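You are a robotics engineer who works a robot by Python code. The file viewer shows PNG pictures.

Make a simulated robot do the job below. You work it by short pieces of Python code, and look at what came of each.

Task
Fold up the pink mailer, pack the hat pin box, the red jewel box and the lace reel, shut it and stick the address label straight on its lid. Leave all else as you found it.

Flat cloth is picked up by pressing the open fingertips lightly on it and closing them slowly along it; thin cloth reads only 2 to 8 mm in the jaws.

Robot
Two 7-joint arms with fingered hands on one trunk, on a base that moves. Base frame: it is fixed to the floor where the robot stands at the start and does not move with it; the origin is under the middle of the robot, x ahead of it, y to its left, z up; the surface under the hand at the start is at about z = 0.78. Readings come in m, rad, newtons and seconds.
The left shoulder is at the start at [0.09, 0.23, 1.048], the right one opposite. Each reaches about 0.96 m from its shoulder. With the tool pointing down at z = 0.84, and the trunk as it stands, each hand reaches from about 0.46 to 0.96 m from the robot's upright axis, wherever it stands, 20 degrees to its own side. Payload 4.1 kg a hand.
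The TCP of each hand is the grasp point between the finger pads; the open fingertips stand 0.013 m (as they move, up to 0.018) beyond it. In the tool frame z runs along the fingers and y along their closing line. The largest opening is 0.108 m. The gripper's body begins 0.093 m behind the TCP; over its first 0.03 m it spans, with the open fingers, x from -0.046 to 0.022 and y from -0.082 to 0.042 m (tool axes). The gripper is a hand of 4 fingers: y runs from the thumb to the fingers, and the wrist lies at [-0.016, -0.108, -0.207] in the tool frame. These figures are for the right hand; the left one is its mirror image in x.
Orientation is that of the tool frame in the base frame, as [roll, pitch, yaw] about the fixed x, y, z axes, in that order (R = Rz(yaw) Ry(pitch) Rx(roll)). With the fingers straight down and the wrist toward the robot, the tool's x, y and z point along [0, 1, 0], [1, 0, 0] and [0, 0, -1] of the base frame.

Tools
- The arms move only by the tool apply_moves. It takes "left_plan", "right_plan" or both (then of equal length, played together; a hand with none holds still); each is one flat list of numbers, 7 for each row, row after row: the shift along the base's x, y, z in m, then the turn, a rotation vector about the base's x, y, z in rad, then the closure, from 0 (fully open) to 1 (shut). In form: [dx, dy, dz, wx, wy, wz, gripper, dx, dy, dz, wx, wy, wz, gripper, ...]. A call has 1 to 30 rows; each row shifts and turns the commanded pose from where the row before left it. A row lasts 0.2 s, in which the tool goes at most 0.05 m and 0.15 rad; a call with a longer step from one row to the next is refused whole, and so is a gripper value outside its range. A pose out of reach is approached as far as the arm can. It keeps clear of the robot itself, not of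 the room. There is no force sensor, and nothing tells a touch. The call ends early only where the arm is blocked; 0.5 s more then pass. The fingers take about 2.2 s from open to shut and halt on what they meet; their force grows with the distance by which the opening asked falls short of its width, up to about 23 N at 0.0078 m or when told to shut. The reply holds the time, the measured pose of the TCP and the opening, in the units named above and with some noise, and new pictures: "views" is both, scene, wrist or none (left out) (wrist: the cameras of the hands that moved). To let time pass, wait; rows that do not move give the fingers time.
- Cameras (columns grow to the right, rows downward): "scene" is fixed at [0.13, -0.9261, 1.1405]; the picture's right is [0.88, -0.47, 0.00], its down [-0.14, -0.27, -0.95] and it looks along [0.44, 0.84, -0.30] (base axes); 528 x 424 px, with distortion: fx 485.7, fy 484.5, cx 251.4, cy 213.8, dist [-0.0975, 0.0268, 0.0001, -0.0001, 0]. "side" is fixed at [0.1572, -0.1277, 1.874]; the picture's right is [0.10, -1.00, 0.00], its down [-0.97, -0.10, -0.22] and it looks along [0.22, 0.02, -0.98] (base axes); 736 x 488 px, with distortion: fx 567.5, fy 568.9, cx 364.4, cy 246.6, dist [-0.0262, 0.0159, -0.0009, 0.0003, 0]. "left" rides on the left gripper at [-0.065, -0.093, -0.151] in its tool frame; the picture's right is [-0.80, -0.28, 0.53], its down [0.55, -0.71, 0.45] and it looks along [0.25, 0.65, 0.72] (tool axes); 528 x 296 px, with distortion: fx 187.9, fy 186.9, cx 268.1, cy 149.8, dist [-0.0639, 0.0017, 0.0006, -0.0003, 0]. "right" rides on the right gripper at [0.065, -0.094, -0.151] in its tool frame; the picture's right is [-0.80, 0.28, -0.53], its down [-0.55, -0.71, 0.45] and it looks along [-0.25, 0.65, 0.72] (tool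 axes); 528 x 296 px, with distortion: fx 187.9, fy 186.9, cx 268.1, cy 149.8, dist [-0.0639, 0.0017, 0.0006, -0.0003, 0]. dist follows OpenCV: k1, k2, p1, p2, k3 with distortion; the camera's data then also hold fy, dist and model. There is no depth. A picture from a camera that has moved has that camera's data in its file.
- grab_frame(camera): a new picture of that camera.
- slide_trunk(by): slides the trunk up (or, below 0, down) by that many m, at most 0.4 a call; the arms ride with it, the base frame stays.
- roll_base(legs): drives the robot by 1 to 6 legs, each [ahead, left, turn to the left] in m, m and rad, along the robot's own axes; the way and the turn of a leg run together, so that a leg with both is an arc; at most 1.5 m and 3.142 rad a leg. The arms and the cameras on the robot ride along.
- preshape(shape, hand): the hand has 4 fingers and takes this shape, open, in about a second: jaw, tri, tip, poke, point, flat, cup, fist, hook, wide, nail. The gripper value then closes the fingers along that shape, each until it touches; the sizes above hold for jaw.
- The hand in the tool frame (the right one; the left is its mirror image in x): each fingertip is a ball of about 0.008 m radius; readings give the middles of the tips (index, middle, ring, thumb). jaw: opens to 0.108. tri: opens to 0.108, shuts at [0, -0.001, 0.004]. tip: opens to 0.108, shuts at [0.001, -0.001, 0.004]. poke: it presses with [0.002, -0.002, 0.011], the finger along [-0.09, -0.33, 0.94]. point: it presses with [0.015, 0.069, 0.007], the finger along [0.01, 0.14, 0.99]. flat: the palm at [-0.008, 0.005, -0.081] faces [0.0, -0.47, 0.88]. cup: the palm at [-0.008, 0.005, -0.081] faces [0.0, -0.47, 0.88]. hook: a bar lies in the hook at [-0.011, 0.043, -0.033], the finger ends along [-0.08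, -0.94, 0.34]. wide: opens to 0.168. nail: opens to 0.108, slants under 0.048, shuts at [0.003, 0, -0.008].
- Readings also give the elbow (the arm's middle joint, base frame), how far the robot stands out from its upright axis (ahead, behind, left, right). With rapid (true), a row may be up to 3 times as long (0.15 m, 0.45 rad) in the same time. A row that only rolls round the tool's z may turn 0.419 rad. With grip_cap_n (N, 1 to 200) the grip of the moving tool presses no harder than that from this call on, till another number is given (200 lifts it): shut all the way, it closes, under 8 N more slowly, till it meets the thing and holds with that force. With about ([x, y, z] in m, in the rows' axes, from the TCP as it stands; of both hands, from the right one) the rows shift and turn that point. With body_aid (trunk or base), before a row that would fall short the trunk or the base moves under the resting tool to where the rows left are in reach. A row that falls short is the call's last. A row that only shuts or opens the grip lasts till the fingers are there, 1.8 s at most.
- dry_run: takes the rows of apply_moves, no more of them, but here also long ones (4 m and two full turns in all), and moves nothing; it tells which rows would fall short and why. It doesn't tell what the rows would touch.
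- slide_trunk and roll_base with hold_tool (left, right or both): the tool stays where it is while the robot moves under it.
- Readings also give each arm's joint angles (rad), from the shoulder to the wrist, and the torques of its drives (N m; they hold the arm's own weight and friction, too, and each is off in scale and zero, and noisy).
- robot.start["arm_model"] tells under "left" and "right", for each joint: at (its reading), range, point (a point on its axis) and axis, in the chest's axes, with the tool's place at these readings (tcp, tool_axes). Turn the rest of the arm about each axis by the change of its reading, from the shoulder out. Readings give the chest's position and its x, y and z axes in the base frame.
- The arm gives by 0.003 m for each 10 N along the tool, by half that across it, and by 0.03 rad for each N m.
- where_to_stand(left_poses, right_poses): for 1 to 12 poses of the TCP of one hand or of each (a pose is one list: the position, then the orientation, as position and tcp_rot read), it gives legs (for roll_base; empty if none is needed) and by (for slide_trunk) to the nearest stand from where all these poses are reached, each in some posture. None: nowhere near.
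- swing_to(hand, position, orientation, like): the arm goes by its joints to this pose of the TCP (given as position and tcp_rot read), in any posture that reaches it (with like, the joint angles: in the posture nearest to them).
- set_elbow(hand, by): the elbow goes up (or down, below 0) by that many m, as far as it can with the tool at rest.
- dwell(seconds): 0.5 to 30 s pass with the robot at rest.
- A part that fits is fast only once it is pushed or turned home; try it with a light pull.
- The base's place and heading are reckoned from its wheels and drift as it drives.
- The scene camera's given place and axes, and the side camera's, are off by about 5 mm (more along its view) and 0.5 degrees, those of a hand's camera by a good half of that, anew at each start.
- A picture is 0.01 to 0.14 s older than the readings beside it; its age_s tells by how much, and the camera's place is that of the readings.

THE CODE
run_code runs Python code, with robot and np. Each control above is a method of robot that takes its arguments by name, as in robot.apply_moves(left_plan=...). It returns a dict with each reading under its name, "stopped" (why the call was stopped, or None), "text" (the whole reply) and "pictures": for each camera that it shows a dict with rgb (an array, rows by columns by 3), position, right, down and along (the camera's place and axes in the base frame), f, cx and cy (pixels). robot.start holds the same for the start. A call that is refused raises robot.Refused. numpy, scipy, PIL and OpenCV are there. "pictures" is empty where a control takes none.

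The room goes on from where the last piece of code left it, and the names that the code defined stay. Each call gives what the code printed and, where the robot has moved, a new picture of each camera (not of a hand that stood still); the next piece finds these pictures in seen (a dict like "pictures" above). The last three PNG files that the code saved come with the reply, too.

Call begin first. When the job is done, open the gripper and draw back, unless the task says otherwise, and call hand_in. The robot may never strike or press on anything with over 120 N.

Request:
begin()

```text
The code runs in /workdir/runs/start0.
time: 0.0
left_position: [0.5677, -0.0072, 1.0738]
left_tcp_rot: [-3.139, -0.001, 1.569]
left_grip_width: 0.1077
left_shape: jaw
left_fingertips: [[-0.0092, 0.0614, 0.0043], [0.0101, 0.0626, 0.0042], [0.0276, 0.0621, 0.0003], [0.0074, -0.0612, 0.0015]]
left_joint angles: [1.997, 0.803, -1.236, 1.635, -1.662, 1.585, -1.871]
left_joint torques: [24.69, 6.1, 4.67, -1.02, 0.13, -0.27, -0.15]
left_elbow: [0.4053, 0.3356, 1.2413]
right_position: [0.4459, -0.5067, 1.0322]
right_tcp_rot: [-3.14, -0.002, 1.57]
right_grip_width: 0.1076
right_shape: jaw
right_fingertips: [[0.009, 0.0613, 0.0039], [-0.0094, 0.062, 0.0035], [-0.0282, 0.0623, 0.0001], [-0.0068, -0.0617, 0.002]]
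right_joint angles: [-0.145, 1.569, 0.819, 2.19, 1.611, -1.581, 0.585]
right_joint torques: [7.06, 18.57, 7.27, -3.02, -1.2, 0.55, 0.18]
right_elbow: [0.0751, -0.6219, 1.0401]
trunk travel left (down, up): [-0.525, 0.415]
robot x, y, heading: [-0.0023, -0.0027, 0.002]
stands out: [0.649, 0.289, 0.399, 0.696]
chest position: [0.0034, -0.0018, 1.0181]
chest axes: [[1.0, 0.0, -0.0031], [0.0, 1.0, 0.0018], [0.0031, -0.0018, 1.0]]
at 0 s; pictures: scene, right, left, side
```

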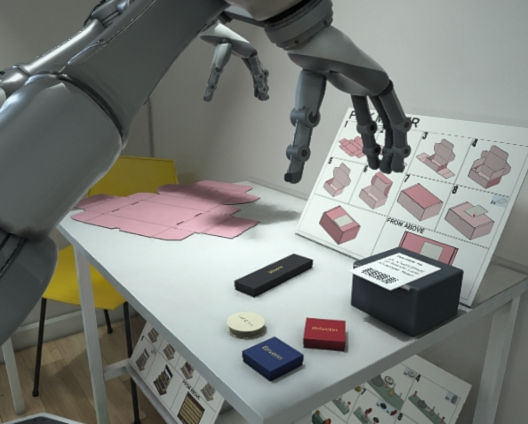

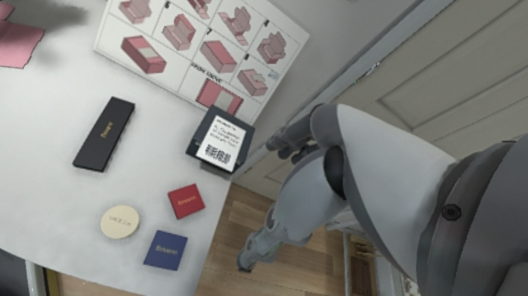

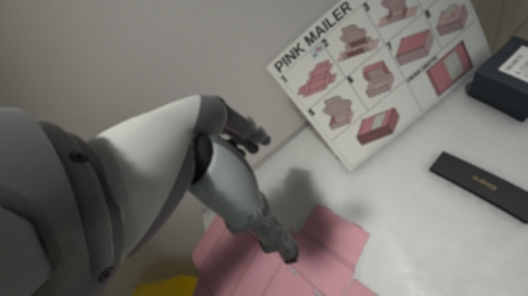

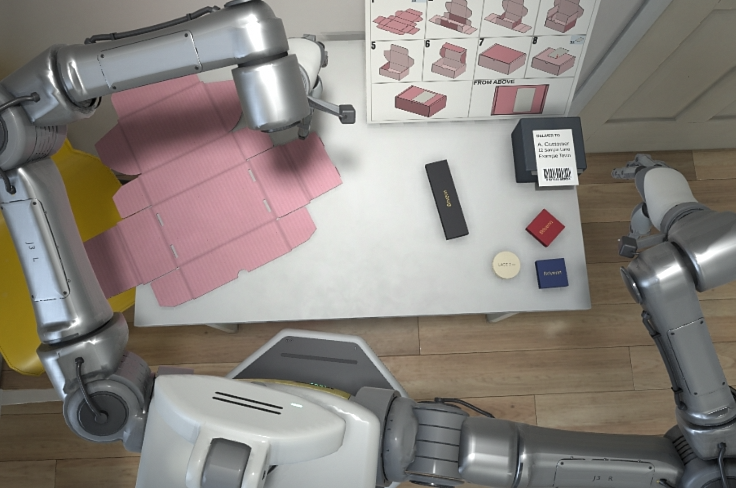

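```python
import cv2, json
from PIL import Image
S=robot.start
print(S.keys())
for k,v in S['pictures'].items():
    print(k,{a:(b if a!='rgb' else b.shape) for a,b in v.items()})
print(json.dumps(S['arm_model'],default=lambda o: np.array(o).tolist()))
def crop(img,x0,y0,x1,y1,s,name):
    c=img[y0:y1,x0:x1]
    c=cv2.resize(c,None,fx=s,fy=s,interpolation=cv2.INTER_CUBIC)
    Image.fromarray(c).save(name)
crop(S['pictures']['side']['rgb'],350,0,620,140,5,'a.png')
crop(S['pictures']['scene']['rgb'],290,100,528,310,5,'b.png')
crop(S['pictures']['side']['rgb'],60,50,370,330,4,'c.png')
```

```text
dict_keys(['stopped', 'text', 'time', 'left_position', 'left_tcp_rot', 'left_grip_width', 'left_shape', 'left_fingertips', 'left_joint angles', 'left_joint torques', 'left_elbow', 'right_position', 'right_tcp_rot', 'right_grip_width', 'right_shape', 'right_fingertips', 'right_joint angles', 'right_joint torques', 'right_elbow', 'trunk travel left (down, up)', 'robot x, y, heading', 'stands out', 'chest position', 'chest axes', 'pictures', 'arm_model'])
scene {'position': array([ 0.13  , -0.9261,  1.1405]), 'right': array([ 0.8845, -0.4665,  0.    ]), 'down': array([-0.1414, -0.268 , -0.953 ]), 'along': array([ 0.4446,  0.8429, -0.303 ]), 'f': 485.7, 'cx': 251.4, 'cy': 213.8, 'fy': 484.5, 'dist': array([-0.0975,  0.0268,  0.0001, -0.0001,  0.    ]), 'model': 'radial', 'age_s': 0.108, 'rgb': (424, 528, 3)}
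right {'position': array([ 0.3518, -0.4413,  1.183 ]), 'right': array([ 0.2837, -0.7978,  0.5321]), 'down': array([-0.7056, -0.5494, -0.4475]), 'along': array([ 0.6495, -0.2485, -0.7187]), 'f': 187.9, 'cx': 268.1, 'cy': 149.8, 'fy': 186.9, 'dist': array([-0.0639,  0.0017,  0.0006, -0.0003,  0.    ]), 'model': 'radial', 'age_s': 0.029, 'rgb': (296, 528, 3)}
left {'position': array([ 0.4728, -0.0727,  1.2251]), 'right': array([-0.2844, -0.7972, -0.5325]), 'down': array([-0.7061,  0.5499, -0.4462]), 'along': array([ 0.6485,  0.2492, -0.7193]), 'f': 187.9, 'cx': 268.1, 'cy': 149.8, 'fy': 186.9, 'dist': array([-0.0639,  0.0017,  0.0006, -0.0003,  0.    ]), 'model': 'radial', 'age_s': 0.038, 'rgb': (296, 528, 3)}
side {'position': array([ 0.1572, -0.1277,  1.874 ]), 'right': array([ 0.0993, -0.9951,  0.    ]), 'down': array([-0.9703, -0.0969, -0.2217]), 'along': array([ 0.2206,  0.022 , -0.9751]), 'f': 567.5, 'cx': 364.4, 'cy': 246.6, 'fy': 568.9, 'dist': array([-0.0262,  0.0159, -0.0009,  0.0003,  0.    ]), 'model': 'radial', 'age_s': 0.104, 'rgb': (488, 736, 3)}
{"left": {"at": [1.99701, 0.80355, -1.23499, 1.63468, -1.66173, 1.58511, -1.87082], "range": [[-1.15192, 2.96706], [-0.40143, 2.56563], [-2.56563, 2.56563], [0.03491, 2.51327], [-2.86234, 2.86234], [-2.00713, 2.00713], [-3.00197, 3.00197]], "point": [[0.0668, 0.1675, 0.0002], [0.0866, 0.2321, 0.0295], [0.178, 0.2728, 0.0858], [0.4001, 0.3385, 0.2243], [0.4496, 0.2469, 0.2606], [0.451, 0.0132, 0.2662], [0.4843, 0.0131, 0.2225]], "axis": [[0.0009, -0.9559, -0.2938], [-0.4161, -0.2675, 0.8691], [-0.796, -0.3548, -0.4903], [0.5377, -0.0426, -0.8421], [-0.2265, 0.9547, -0.1929], [0.76, 0.2971, 0.5781], [-0.6059, 0.0019, 0.7955]], "slides": [false, false, false, false, false, false, false], "tcp": [0.5602, -0.0035, 0.0599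], "tool_axes": [[-0.0002, 1.0, -0.0026], [1.0, 0.0002, 0.0051], [0.0051, -0.0026, -1.0]]}, "right": {"at": [-0.14504, 1.5694, 0.81873, 2.18952, 1.61111, -1.58214, 0.58556], "range": [[-1.15192, 2.96706], [-0.40143, 2.56563], [-2.56563, 2.56563], [0.03491, 2.51327], [-2.86234, 2.86234], [-2.00713, 2.00713], [-3.00197, 3.00197]], "point": [[0.0668, -0.1638, 0.0008], [0.0637, -0.2373, 0.0012], [0.0588, -0.3521, 0.0015], [0.0717, -0.6208, 0.0223], [0.1541, -0.5885, 0.0881], [0.33, -0.5184, 0.2251], [0.3633, -0.5186, 0.1813]], "axis": [[-0.0009, -0.9548, 0.2973], [-0.9899, 0.043, 0.135], [-0.0429, -0.9991, 0.0032], [-0.6307, 0.0296, 0.7755], [0.6561, 0.554, 0.5124], [0.4396, -0.8325, 0.3372], [0.6059, -0.0023, -0.7955]], "slides": [false, false, false, false, false, false, false], "tcp": [0.4393, -0.5028, 0.0186], "tool_axes": [[0.0, 1.0, -0.0028], [1.0, 0.0, 0.0052], [0.0052, -0.0028, -1.0]]}}
at 0 s; pictures: a.png, b.png, c.png
```

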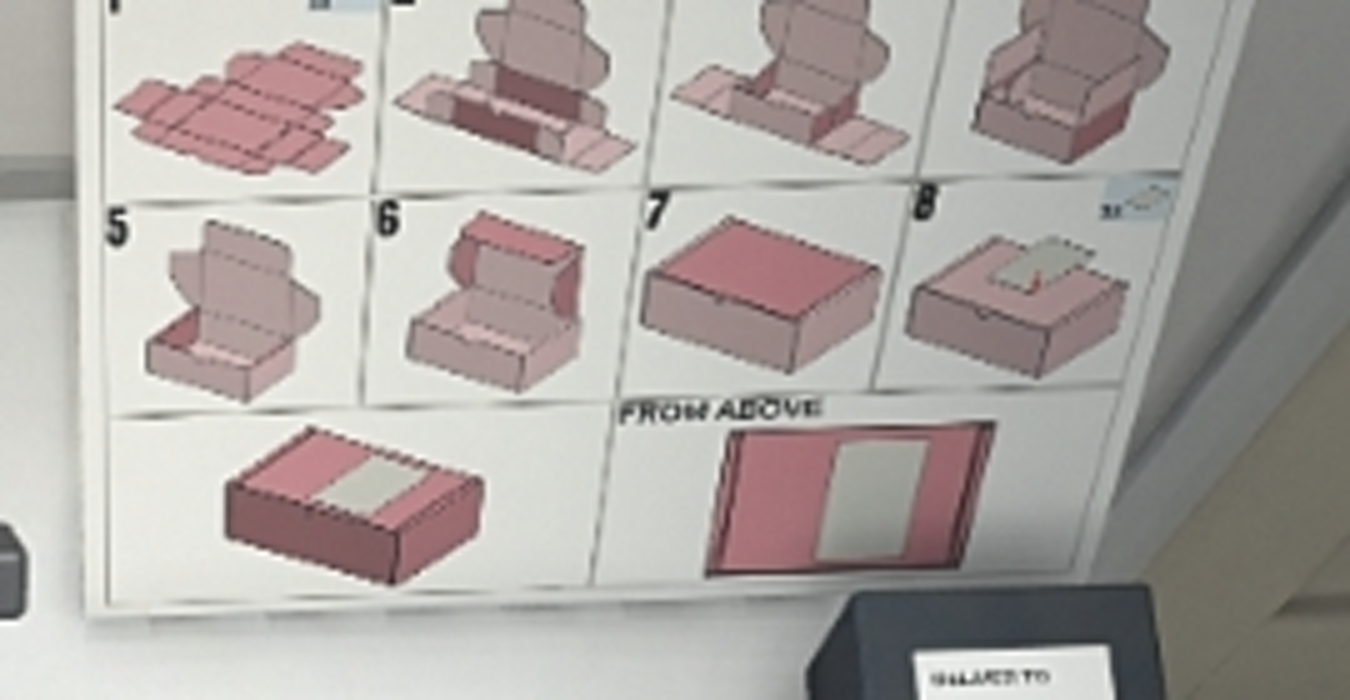

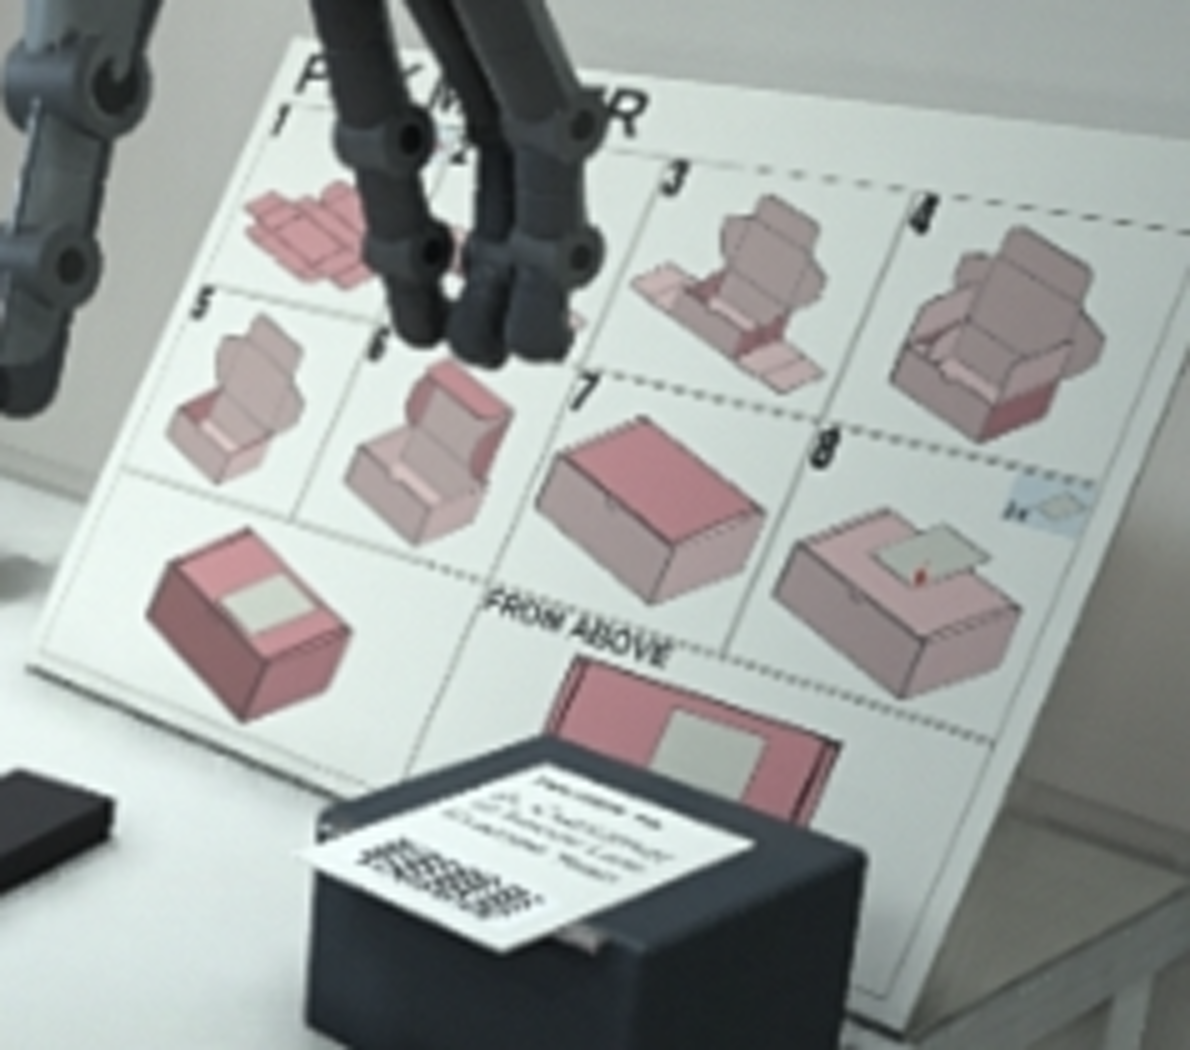

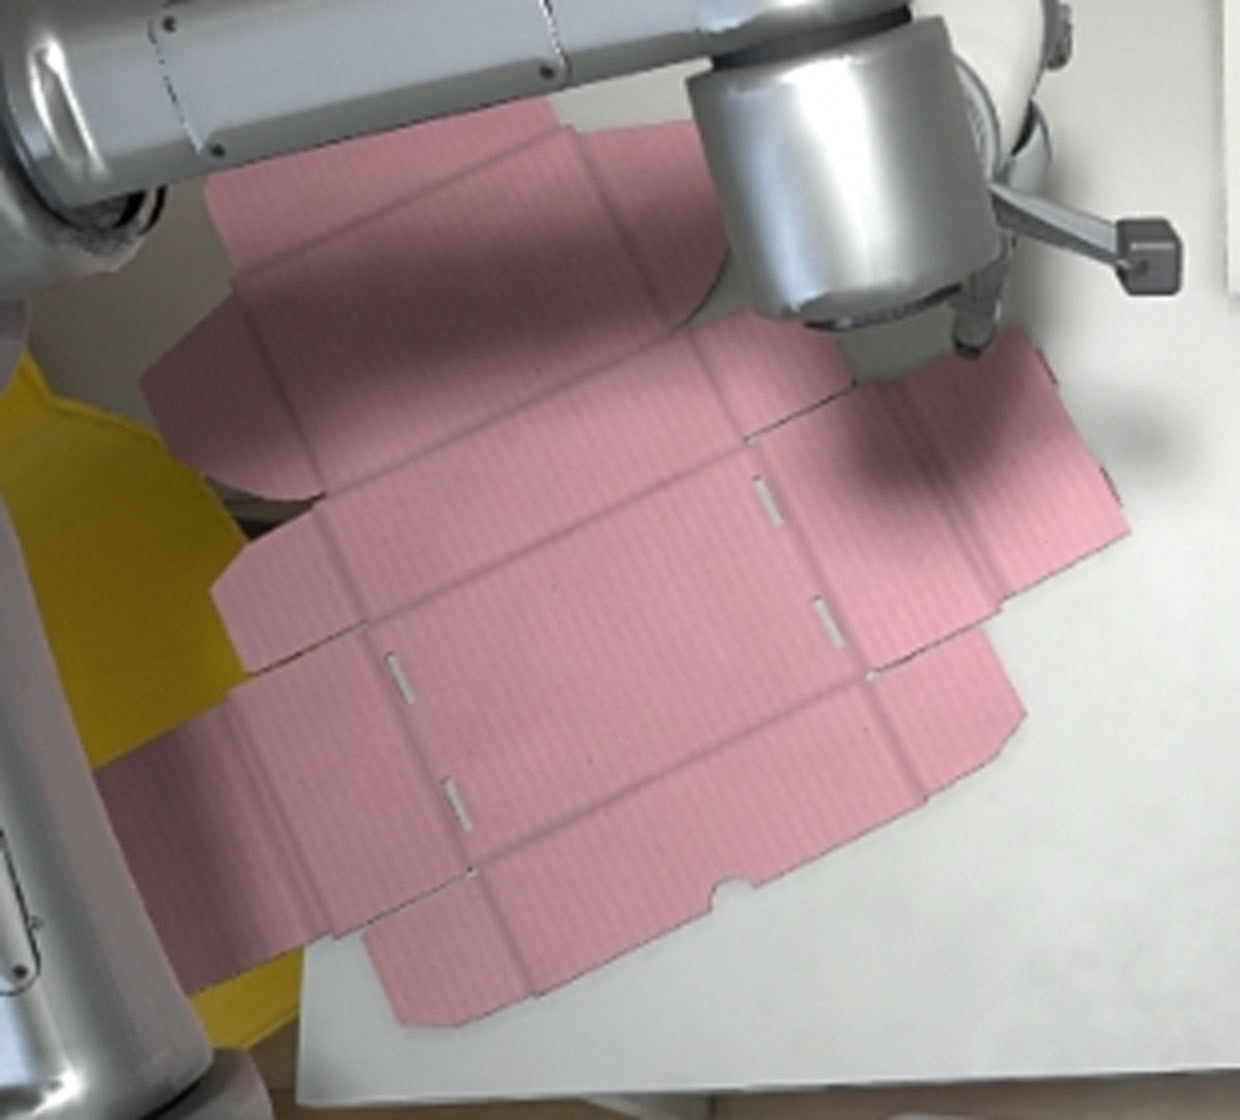

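```python
import time
from scipy.spatial.transform import Rotation as Rot
np.set_printoptions(precision=4,suppress=True,linewidth=160)
def Kd(c):
    K=np.array([[c['f'],0,c['cx']],[0,c.get('fy',c['f']),c['cy']],[0,0,1.]])
    return K,np.array(c['dist'],float)
def Rc(c):
    R=np.array([c['right'],c['down'],c['along']],float)
    u,s,vt=np.linalg.svd(R); return u@vt
def ray(c,uv):
    K,d=Kd(c)
    p=cv2.undistortPointsIter(np.array(uv,float).reshape(-1,1,2),K,d,None,None,(cv2.TERM_CRITERIA_COUNT|cv2.TERM_CRITERIA_EPS,50,1e-9)).reshape(-1,2)
    r=np.c_[p,np.ones(len(p))]@Rc(c)
    return r/np.linalg.norm(r,axis=1,keepdims=True)
def onz(c,uv,z):
    r=ray(c,uv); o=np.array(c['position'])
    return o+r*((z-o[2])/r[:,2])[:,None]
def proj(c,P):
    K,d=Kd(c); P=np.array(P,float).reshape(-1,3)
    q=(P-np.array(c['position']))@Rc(c).T
    x=q[:,:2]/q[:,2:]
    r2=(x**2).sum(1,keepdims=True)
    k1,k2,p1,p2,k3=d
    xd=x*(1+k1*r2+k2*r2**2+k3*r2**3)+np.c_[2*p1*x[:,0]*x[:,1]+p2*(r2[:,0]+2*x[:,0]**2),p1*(r2[:,0]+2*x[:,1]**2)+2*p2*x[:,0]*x[:,1]]
    return np.c_[K[0,0]*xd[:,0]+K[0,2],K[1,1]*xd[:,1]+K[1,2]]
def tri(obs):
    A=np.zeros((3,3));b=np.zeros(3)
    for c,uv in obs:
        r=ray(c,uv)[0];o=np.array(c['position']);M=np.eye(3)-np.outer(r,r);A+=M;b+=M@o
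    P=np.linalg.solve(A,b)
    return P,[ (proj(c,P)[0]-np.array(uv)).round(1) for c,uv in obs]
sd=S['pictures']['side']; sc=S['pictures']['scene']
pts={'FL':(470,872),'FR':(872,676),'BR':(748,440),'BL':(364,623),'lidhingeL':(326,495),'lidhingeR':(686,328),'lidfrontL':(238,288),'lidfrontR':(572,130),'frontL':(540,996),'frontR':(926,800),'sideR_end':(1130,532),'sideR_end2':(1022,326),'sideRcrease':(1002,604),'tableFL':(298,1104)}
for k,(u,v) in pts.items():
    print(k,onz(sd,[(60+(u+.5)/4-.5,50+(v+.5)/4-.5)],0.782)[0])
for k,uv in {'tableFR':(591,307),'tableBR':(575,30),'black':(447,199),'red':(545,227),'blue':(551,273),'reel':(506,265),'board L':(366,123),'board R':(567,117)}.items():
    print(k,onz(sd,[uv],0.78)[0])
print(tri([(sd,(591,307)),(sc,(262,432))]))
print(tri([(sd,(506,264)),(sc,(246,321))]))
print(tri([(sd,(545,227)),(sc,(325,329))]))
```

```text
FL [0.3256 0.2585 0.782 ]
FR [0.4439 0.0751 0.782 ]
BR [0.5615 0.155  0.782 ]
BL [0.4458 0.3338 0.782 ]
lidhingeL [0.5109 0.3657 0.782 ]
lidhingeR [0.6193 0.1961 0.782 ]
lidfrontL [0.6188 0.4332 0.782 ]
lidfrontR [0.725  0.2737 0.782 ]
frontL [0.2688 0.2142 0.782 ]
frontR [0.3838 0.0401 0.782 ]
sideR_end [ 0.5317 -0.045   0.782 ]
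sideR_end2 [0.6375 0.0228 0.782 ]
sideRcrease [0.4875 0.0149 0.782 ]
tableFL [0.2055 0.3219 0.782 ]
tableFR [ 0.329  -0.5518  0.78  ]
tableBR [ 0.9298 -0.5112  0.78  ]
black [ 0.5189 -0.259   0.78  ]
red [ 0.4803 -0.4579  0.78  ]
blue [ 0.3882 -0.4724  0.78  ]
reel [ 0.3955 -0.3836  0.78  ]
board L [ 0.6669 -0.0802  0.78  ]
board R [ 0.7227 -0.4973  0.78  ]
(array([ 0.3339, -0.5606,  0.759 ]), [array([ 0.3, -0.8]), array([-1.5,  0.5])])
(array([ 0.4014, -0.384 ,  0.7861]), [array([ 1.1, -2.6]), array([-3.6,  1.2])])
(array([ 0.4837, -0.4584,  0.7887]), [array([ 1.6, -2.8]), array([-4.3,  1.6])])
at 0 s; pictures: none, as the robot has not moved
```

```python
ST={'last':S}
CMD={}
GR={'left':0.0,'right':0.0}
def rpy2R(r): return Rot.from_euler('xyz',r).as_matrix()
def R2rpy(R): return Rot.from_matrix(R).as_euler('xyz')
def meas(h,r=None):
    r=r or ST['last']; return np.array(r[h+'_position'],float),rpy2R(r[h+'_tcp_rot'])
def sync(h=None):
    for k in ([h] if h else ['left','right']): CMD[k]=meas(k)
sync()
def Rx(a): return Rot.from_euler('x',a,degrees=True).as_matrix()
def Ry(a): return Rot.from_euler('y',a,degrees=True).as_matrix()
def Rz(a): return Rot.from_euler('z',a,degrees=True).as_matrix()
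RD=np.array([[0,1,0],[1,0,0],[0,0,-1.]]).T
def upd(r):
    ST['last']=r; return r
def status(r=None,hs=('left','right')):
    r=r or ST['last']
    for h in hs:
        p,R=meas(h,r)
        e=p-CMD[h][0]; er=Rot.from_matrix(R@CMD[h][1].T).as_rotvec()
        print(h,'p',p,'err',(e*1000).round(1),'rerr',np.degrees(er).round(1),'w',r[h+'_grip_width'],r[h+'_shape'],'q',np.round(r[h+'_joint angles'],2))
    if r.get('stopped'): print('STOPPED',r['stopped'])
def build(paths,step=0.03,rstep=0.12,start=None):
    # paths: dict hand-> list of waypoints (p,R,g); equal lengths. returns rows per hand
    hs=list(paths); n=len(paths[hs[0]])
    cur={h:(CMD[h][0].copy(),CMD[h][1].copy(),GR[h]) for h in hs}
    if start: cur.update(start)
    rows={h:[] for h in hs}; poses={h:[] for h in hs}
    for i in range(n):
        k=1; tg={}
        for h in hs:
            w=paths[h][i]; p=cur[h][0] if w[0] is None else np.array(w[0],float); R=cur[h][1] if w[1] is None else w[1]
            g=cur[h][2] if (len(w)<3 or w[2] is None) else w[2]
            rv=Rot.from_matrix(R@cur[h][1].T).as_rotvec()
            tg[h]=(p,R,g,rv)
            k=max(k,int(np.ceil(np.linalg.norm(p-cur[h][0])/step-1e-6)),int(np.ceil(np.linalg.norm(rv)/rstep-1e-6)))
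        for h in hs:
            p,R,g,rv=tg[h]
            for j in range(k):
                gj=cur[h][2]+(g-cur[h][2])*(j+1)/k
                rows[h].append(list((p-cur[h][0])/k)+list(rv/k)+[float(min(1,max(0,gj)))])
                poses[h].append((cur[h][0]+(p-cur[h][0])*(j+1)/k,Rot.from_rotvec(rv*(j+1)/k).as_matrix()@cur[h][1],gj))
            cur[h]=(p,R,g)
    return rows,poses
def run(paths,step=0.03,rstep=0.12,quiet=False,**kw):
    rows,poses=build(paths,step,rstep)
    hs=list(rows); N=len(rows[hs[0]])
    for a in range(0,N,30):
        args={h+'_plan':[float(x) for row in rows[h][a:a+30] for x in row] for h in hs}
        r=upd(robot.apply_moves(**args,**kw))
        b=min(N,a+30)-1
        for h in hs:
            CMD[h]=(poses[h][b][0],poses[h][b][1]); GR[h]=float(min(1,max(0,poses[h][b][2])))
        bad=r.get('stopped')
        if bad:
            print(r['text'][:900]); status(r,hs)
            for h in hs: sync(h)
            return False
    if not quiet: status(r,hs)
    return True
def mv(h,p=None,R=None,g=None,**kw): return run({h:[(p,R,g)]},**kw)
def rel(h,d,g=None,**kw): return run({h:[(CMD[h][0]+np.array(d,float),None,g)]},**kw)
def dry(paths,step=0.05,rstep=0.15):
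    rows,poses=build(paths,step,rstep)
    hs=list(rows)
    if len(rows[hs[0]])>30: rows,poses=build(paths,1,3)
    r=robot.dry_run(**{h+'_plan':[float(x) for row in rows[h] for x in row] for h in hs})
    print(r['text']); return r
def grab(c):
    r=robot.grab_frame(camera=c); return r['pictures'][c]
r=dry({'left':[((0.45,0.55,1.15),RD)]})
print(r.keys())
```

```text
left hand would fall short: row 12 (row 12: joint 7 at its end (1 is at the shoulder); short by 0.049 m and 0.0 rad; another posture of the arm reaches the last pose; with body_aid the robot looks for a place from which the rows are in reach)
left fingertips at the last pose, as now bent (base frame): [[0.509, 0.542, 1.147], [0.51, 0.561, 1.147], [0.51, 0.579, 1.151], [0.387, 0.557, 1.148]]
dict_keys(['stopped', 'text', 'left hand would fall short', 'left fingertips at the last pose, as now bent (base frame)', 'pictures'])
at 0 s; pictures: scene, side
```

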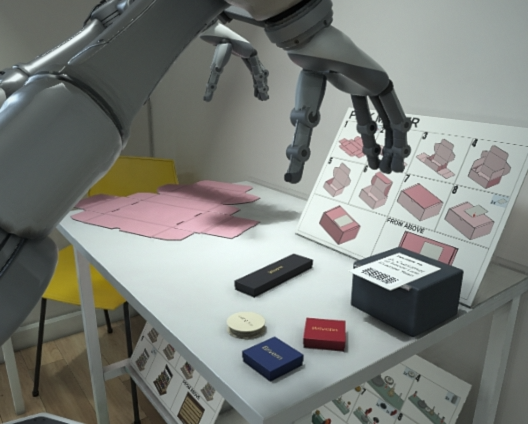

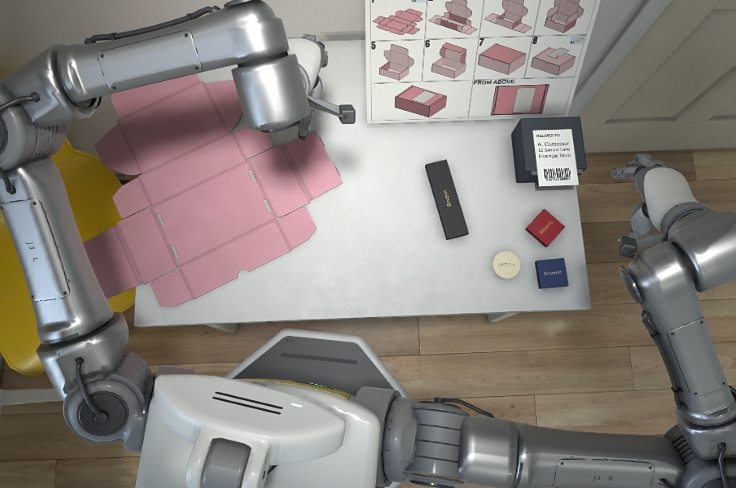

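```python
AM={h:{k:np.array(v,float) for k,v in S['arm_model'][h].items()} for h in ('left','right')}
def chest(r=None):
    r=r or ST['last']; A=np.array(r['chest axes'],float).T
    u,s,vt=np.linalg.svd(A); return np.array(r['chest position'],float),u@vt
def rotm(a,t):
    K=np.array([[0,-a[2],a[1]],[a[2],0,-a[0]],[-a[1],a[0],0]]); return np.eye(3)+np.sin(t)*K+(1-np.cos(t))*K@K
for h in AM:
    AM[h]['axis']/=np.linalg.norm(AM[h]['axis'],axis=1,keepdims=True)
    u,s,vt=np.linalg.svd(AM[h]['tool_axes'].T); AM[h]['R']=u@vt
def fk(h,q,ch=None,full=False):
    m=AM[h]; cp,cR=ch or chest()
    R=cR.copy(); t=cp.copy(); P=[];A=[]
    for i in range(7):
        P.append(R@m['point'][i]+t); A.append(R@m['axis'][i])
        Ri=rotm(m['axis'][i],q[i]-m['at'][i])
        t=t+R@(m['point'][i]-Ri@m['point'][i]); R=R@Ri
    p=R@m['tcp']+t; Rt=R@m['R']
    return (p,Rt,np.array(P),np.array(A)) if full else (p,Rt)
for h in AM:
    p,R=fk(h,S[h+'_joint angles']); print(p,meas(h)[0],Rot.from_matrix(R@meas(h)[1].T).as_rotvec())
def ik(h,p,R,q0,ch=None,it=80,marg=0.05,w0=0.0):
    m=AM[h]; q=np.array(q0,float); lo=m['range'][:,0]+marg; hi=m['range'][:,1]-marg
    ch=ch or chest()
    for k in range(it):
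        pp,RR,P,A=fk(h,q,ch,True)
        e=np.r_[p-pp,0.3*Rot.from_matrix(R@RR.T).as_rotvec()]
        if np.linalg.norm(e)<1e-4: break
        J=np.r_[np.cross(A,pp-P).T,0.3*A.T]
        act=np.ones(7)
        for _ in range(3):
            Ja=J*act
            dq=Ja.T@np.linalg.solve(Ja@Ja.T+1e-4*np.eye(6),e)
            blk=((q<=lo+1e-6)&(dq<0))|((q>=hi-1e-6)&(dq>0))
            if not blk.any(): break
            act[blk]=0
        n=np.abs(dq).max()
        if n>0.4: dq*=0.4/n
        q=np.clip(q+dq,lo,hi)
    return q,np.linalg.norm(e)
def iks(h,p,R,n=30,ch=None,seed=0):
    rg=np.random.default_rng(seed); m=AM[h]; out=[]
    for i in range(n):
        q0=rg.uniform(m['range'][:,0],m['range'][:,1])
        q,e=ik(h,np.array(p,float),R,q0,ch)
        if e<1e-3:
            mg=np.minimum(q-m['range'][:,0],m['range'][:,1]-q).min()
            out.append((mg,q,fk(h,q,ch,True)[2][3]))
    out.sort(key=lambda o:-o[0]); return out
for o in iks('left',(0.45,0.55,1.1),RD)[:8]: print(o)
r=dry({'left':[((0.45,0.55,1.1),Rz(30)@RD)]})
```

```text
[ 0.5638 -0.0054  1.0757] [ 0.5677 -0.0072  1.0738] [-0.0005 -0.0044  0.0016]
[ 0.4429 -0.5044  1.0345] [ 0.4459 -0.5067  1.0322] [-0.0028 -0.005   0.0019]
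(np.float64(0.5271973568637387), array([ 2.4004,  0.461 ,  1.8693,  1.6092, -1.7615, -1.4799, -1.5292]), array([0.3437, 0.2356, 1.3383]))
(np.float64(0.472064497383756), array([2.3575, 0.4179, 1.7667, 2.0192, 1.4298, 1.5351, 1.2193]), array([0.3559, 0.2231, 1.3268]))
(np.float64(0.4542656353172303), array([ 1.5176,  2.1114, -1.0359,  2.0052,  1.8848, -1.3019,  0.3557]), array([0.0281, 0.5889, 1.1684]))
(np.float64(0.4336729331330784), array([2.3256, 0.4108, 1.743 , 2.0201, 1.4472, 1.5735, 1.2145]), array([0.3645, 0.2231, 1.3181]))
(np.float64(0.42595479150808835), array([ 2.5411,  0.5098,  2.0151,  1.6146, -1.9097, -1.3088, -1.4826]), array([0.302 , 0.2427, 1.3713]))
(np.float64(0.421591710303284), array([ 2.5455,  0.5116,  2.0197,  1.6149, -1.9146, -1.3034, -1.4808]), array([0.3006, 0.243 , 1.3722]))
(np.float64(0.38629926474381016), array([ 1.0919,  2.1793, -0.7067,  1.9825,  1.9861, -1.1825,  0.3081]), array([0.0147, 0.5708, 1.202 ]))
(np.float64(0.2591470518861694), array([ 0.1671,  1.6071,  0.6788,  1.9522,  1.6487, -1.748 ,  0.4473]), array([0.1114, 0.6196, 1.0572]))
every row is in reach
left fingertips at the last pose, as now bent (base frame): [[0.505, 0.573, 1.098], [0.497, 0.59, 1.098], [0.488, 0.606, 1.101], [0.392, 0.526, 1.099]]
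at 0 s; pictures: scene, side
```

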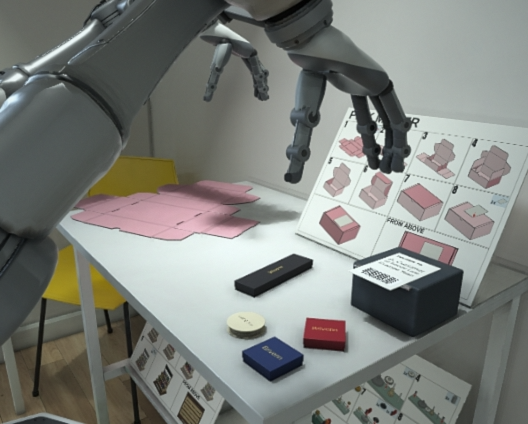

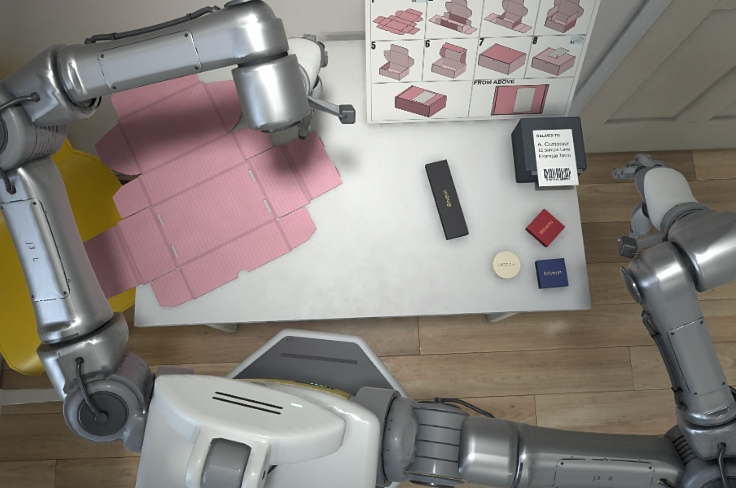

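```python
def swing(h,p,R,like=None):
    kw=dict(hand=h,position=[float(x) for x in p],orientation=[float(x) for x in R2rpy(R)])
    if like is not None: kw['like']=[float(x) for x in like]
    r=upd(robot.swing_to(**kw))
    if r.get('stopped'):
        print(r['text'][:600]); sync(h)
    else: CMD[h]=(np.array(p,float),R)
    status(r,[h]); return r
mv('left',(0.45,0.45,1.12),Rz(20)@RD)
r=swing('left',(0.44,0.56,1.12),RD,like=[0.167,1.607,0.679,1.95,1.65,-1.75,0.447])
print(r['text'])
```

```text
left p [0.4454 0.4495 1.1212] err [-4.6 -0.5  1.2] rerr [ 0.3 -0.1  0. ] w 0.1077 jaw q [ 1.78  1.92 -1.09  1.86 -1.49  1.64 -2.44]
left p [0.4394 0.5608 1.1202] err [-0.6  0.8  0.2] rerr [-0.1  0.1  0. ] w 0.1076 jaw q [ 2.7   2.14 -2.02  2.01  1.7  -1.58  0.38]
time: 10.9
left_position: [0.4394, 0.5608, 1.1202]
left_tcp_rot: [-3.139, 0.001, 1.571]
left_grip_width: 0.1076
left_shape: jaw
left_fingertips: [[-0.0092, 0.0614, 0.0043], [0.0101, 0.0626, 0.0042], [0.0276, 0.0621, 0.0003], [0.0074, -0.0612, 0.0015]]
left_joint angles: [2.698, 2.143, -2.018, 2.007, 1.696, -1.576, 0.377]
left_joint torques: [6.07, -22.79, 4.51, 0.99, -0.94, 0.79, -0.07]
left_elbow: [0.0592, 0.6073, 1.1193]
right_position: [0.4455, -0.5044, 1.0335]
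right_tcp_rot: [-3.14, -0.002, 1.57]
right_grip_width: 0.1076
right_shape: jaw
right_fingertips: [[0.009, 0.0613, 0.0039], [-0.0094, 0.062, 0.0035], [-0.0282, 0.0623, 0.0001], [-0.0068, -0.0617, 0.002]]
right_joint angles: [-0.143, 1.525, 0.782, 2.218, 1.567, -1.574, 0.585]
right_joint torques: [6.74, 18.58, 7.24, -1.95, -1.32, 0.73, 0.21]
right_elbow: [0.0735, -0.6243, 1.0428]
trunk travel left (down, up): [-0.525, 0.415]
robot x, y, heading: [-0.0023, -0.0027, 0.002]
stands out: [0.528, 0.289, 0.679, 0.693]
chest position: [0.0018, 0.001, 1.0394]
chest axes: [[1.0, 0.0, -0.0018], [0.0, 1.0, -0.0001], [0.0018, 0.0001, 1.0]]
at 11 s; pictures: scene, left, side
```

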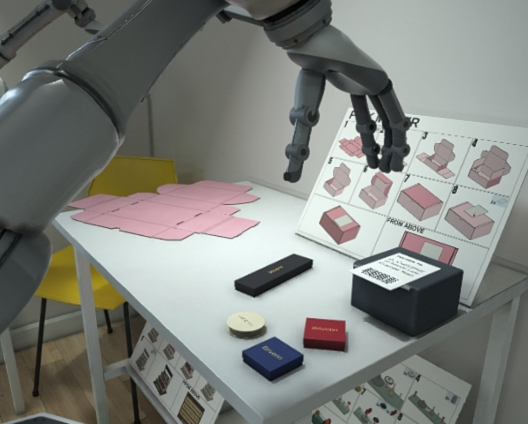

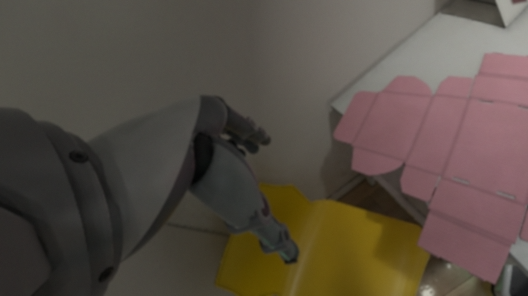

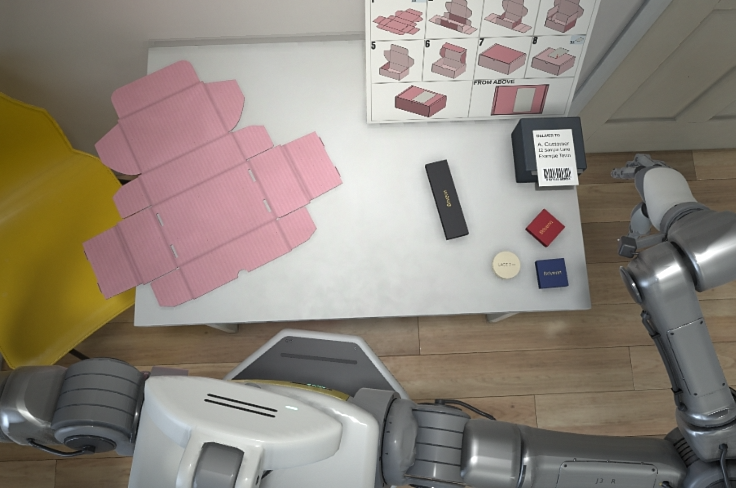

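```python
def avg(cn,n=6):
    cs=[grab(cn) for i in range(n)]
    c=dict(cs[-1]); c['rgb']=np.mean([x['rgb'].astype(float) for x in cs],0).round().astype(np.uint8); return c
def ortho(c,org,ex,ey,xr,yr,res=0.0005,name=None,grid=0.05):
    # picture: up = +ex, left = +ey
    xs=np.arange(xr[1],xr[0],-res); ys=np.arange(yr[1],yr[0],-res)
    X,Y=np.meshgrid(xs,ys,indexing='ij')
    P=np.array(org)+X[...,None]*np.array(ex)+Y[...,None]*np.array(ey)
    uv=proj(c,P.reshape(-1,3)).reshape(X.shape+(2,)).astype(np.float32)
    im=cv2.remap(c['rgb'],uv[...,0],uv[...,1],cv2.INTER_CUBIC)
    im=np.ascontiguousarray(im)
    if grid:
        for x in np.arange(np.ceil(xr[0]/grid)*grid,xr[1],grid):
            i=int(round((xr[1]-x)/res)); cv2.putText(im,'%.2f'%x,(2,i-2),0,0.45,(0,0,255),1)
            for y in np.arange(np.ceil(yr[0]/grid)*grid,yr[1],grid):
                j=int(round((yr[1]-y)/res)); cv2.drawMarker(im,(j,i),(0,0,255),cv2.MARKER_CROSS,7,1)
        for y in np.arange(np.ceil(yr[0]/grid)*grid,yr[1],grid):
            j=int(round((yr[1]-y)/res)); cv2.putText(im,'%.2f'%y,(j+2,12),0,0.45,(0,0,255),1)
    if name: Image.fromarray(im).save(name)
    return im
sd0=avg('side',8); sc0=avg('scene',8); lf0=avg('left',6)
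a=np.radians(33)
ortho(sd0,(0.444,0.206,0.782),(np.cos(a),np.sin(a),0),(-np.sin(a),np.cos(a),0),(-0.18,0.38),(-0.3,0.3),name='a.png')
crop(sc0['rgb'],40,150,300,270,5,'b.png')
```

```text
at 11 s; pictures: a.png, b.png
```

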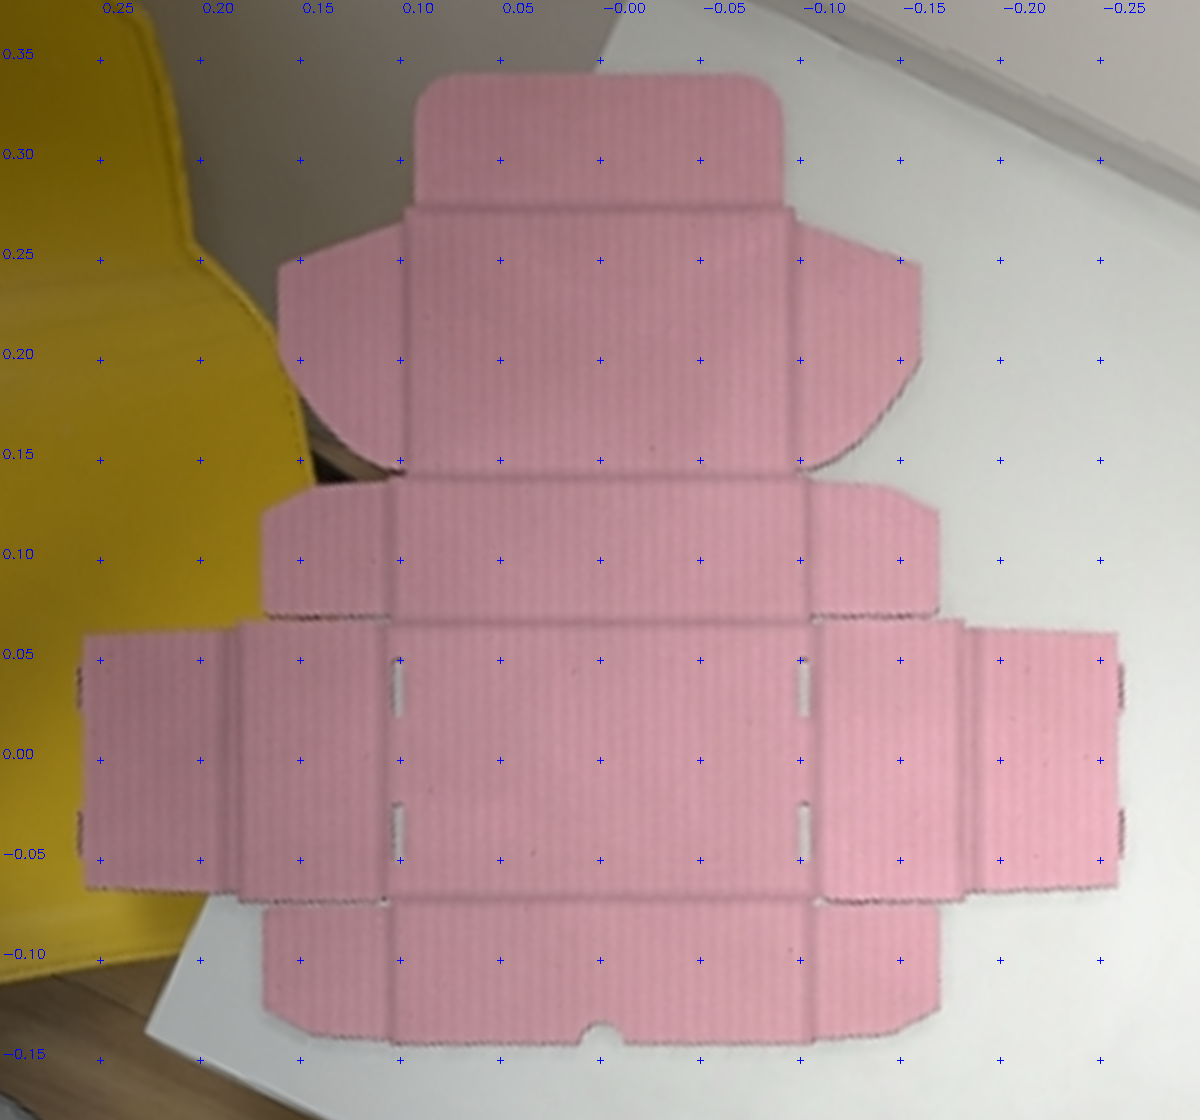

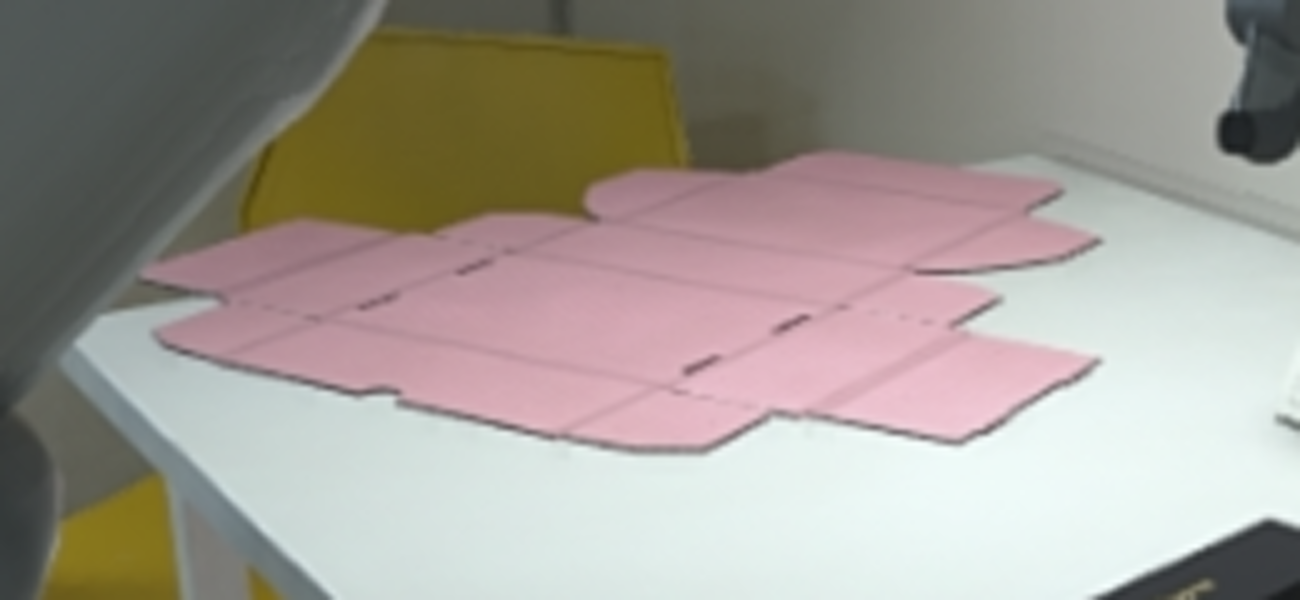

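```python
def shape(h,s):
    r=upd(robot.preshape(shape=s,hand=h)); GR[h]=0.0; return r
def grip(h,g,n=1,**kw):
    r=upd(robot.apply_moves(**{h+'_plan':[0,0,0,0,0,0,float(g)]*n},**kw)); GR[h]=g
    return r
mv('right',(0.40,-0.52,0.96),Rz(-28)@RD)
ims=[]
def tipsW(h,r=None):
    r=r or ST['last']; p,R=meas(h,r); return np.array(r[h+'_fingertips'])@R.T+p
CAL=[]
for s,g in [('jaw',0),('jaw',1),('poke',0),('point',0),('nail',0.6),('nail',1),('tip',1),('hook',0)]:
    if ST['last']['right_shape']!=s: r=shape('right',s)
    if g>0: r=grip('right',g,2)
    c=avg('scene',2)
    print(s,g,r['right_grip_width'],r['right_fingertips'])
    im=c['rgb'].copy()
    im=cv2.resize(im[20:280,170:400],None,fx=2,fy=2,interpolation=cv2.INTER_CUBIC)
    im=(255*(im/255.)**0.6).astype(np.uint8)
    for uv in proj(c,tipsW('right')):
        cv2.circle(im,(int((uv[0]-170+.5)*2),int((uv[1]-20+.5)*2)),2,(255,0,0),-1)
    cv2.putText(im,s+' %.1f'%g,(5,20),0,0.7,(255,255,0),2)
    ims.append(im)
Image.fromarray(np.vstack([np.hstack(ims[:4]),np.hstack(ims[4:])])).save('a.png')
```

```text
right p [ 0.4006 -0.5188  0.9631] err [0.6 1.2 3.1] rerr [-0.  -0.3 -0.1] w 0.1076 jaw q [-0.31  1.38  0.78  2.47  1.23 -1.73  1.08]
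jaw 0 0.1076 [[0.009, 0.0613, 0.0039], [-0.0094, 0.062, 0.0035], [-0.0282, 0.0623, 0.0001], [-0.0068, -0.0617, 0.002]]
jaw 1 0.0 [[0.0096, 0.0043, 0.0034], [-0.0104, 0.0022, 0.0044], [-0.0281, 0.0048, -0.0007], [0.0012, -0.0043, 0.0029]]
poke 0 0.0 [[0.001, 0.0037, 0.0043], [-0.0079, -0.0042, -0.045], [-0.0268, -0.0079, -0.054], [0.0067, -0.0008, -0.0408]]
point 0 0.0 [[0.0146, 0.0695, -0.0011], [-0.0107, -0.008, -0.0561], [-0.0265, -0.01, -0.0648], [0.011, 0.0357, -0.0301]]
nail 0.6 0.0419 [[0.0009, 0.0279, -0.0075], [-0.0089, -0.0042, -0.0512], [-0.0271, -0.0081, -0.0598], [-0.0015, -0.0286, -0.0091]]
nail 1 0.0 [[0.004, 0.0027, -0.008], [-0.0085, -0.0036, -0.0557], [-0.027, -0.0066, -0.0623], [0.003, -0.0057, -0.0105]]
tip 1 0.0001 [[0.0018, 0.002, 0.0042], [-0.0087, -0.0039, -0.0523], [-0.0267, -0.0078, -0.0608], [-0.0001, -0.0096, 0.0039]]
hook 0 0.0398 [[0.0102, 0.0524, -0.0123], [-0.0104, 0.0433, -0.009], [-0.0307, 0.0389, -0.0154], [0.0132, 0.0486, -0.025]]
at 33 s; pictures: scene, right, side, a.png
```

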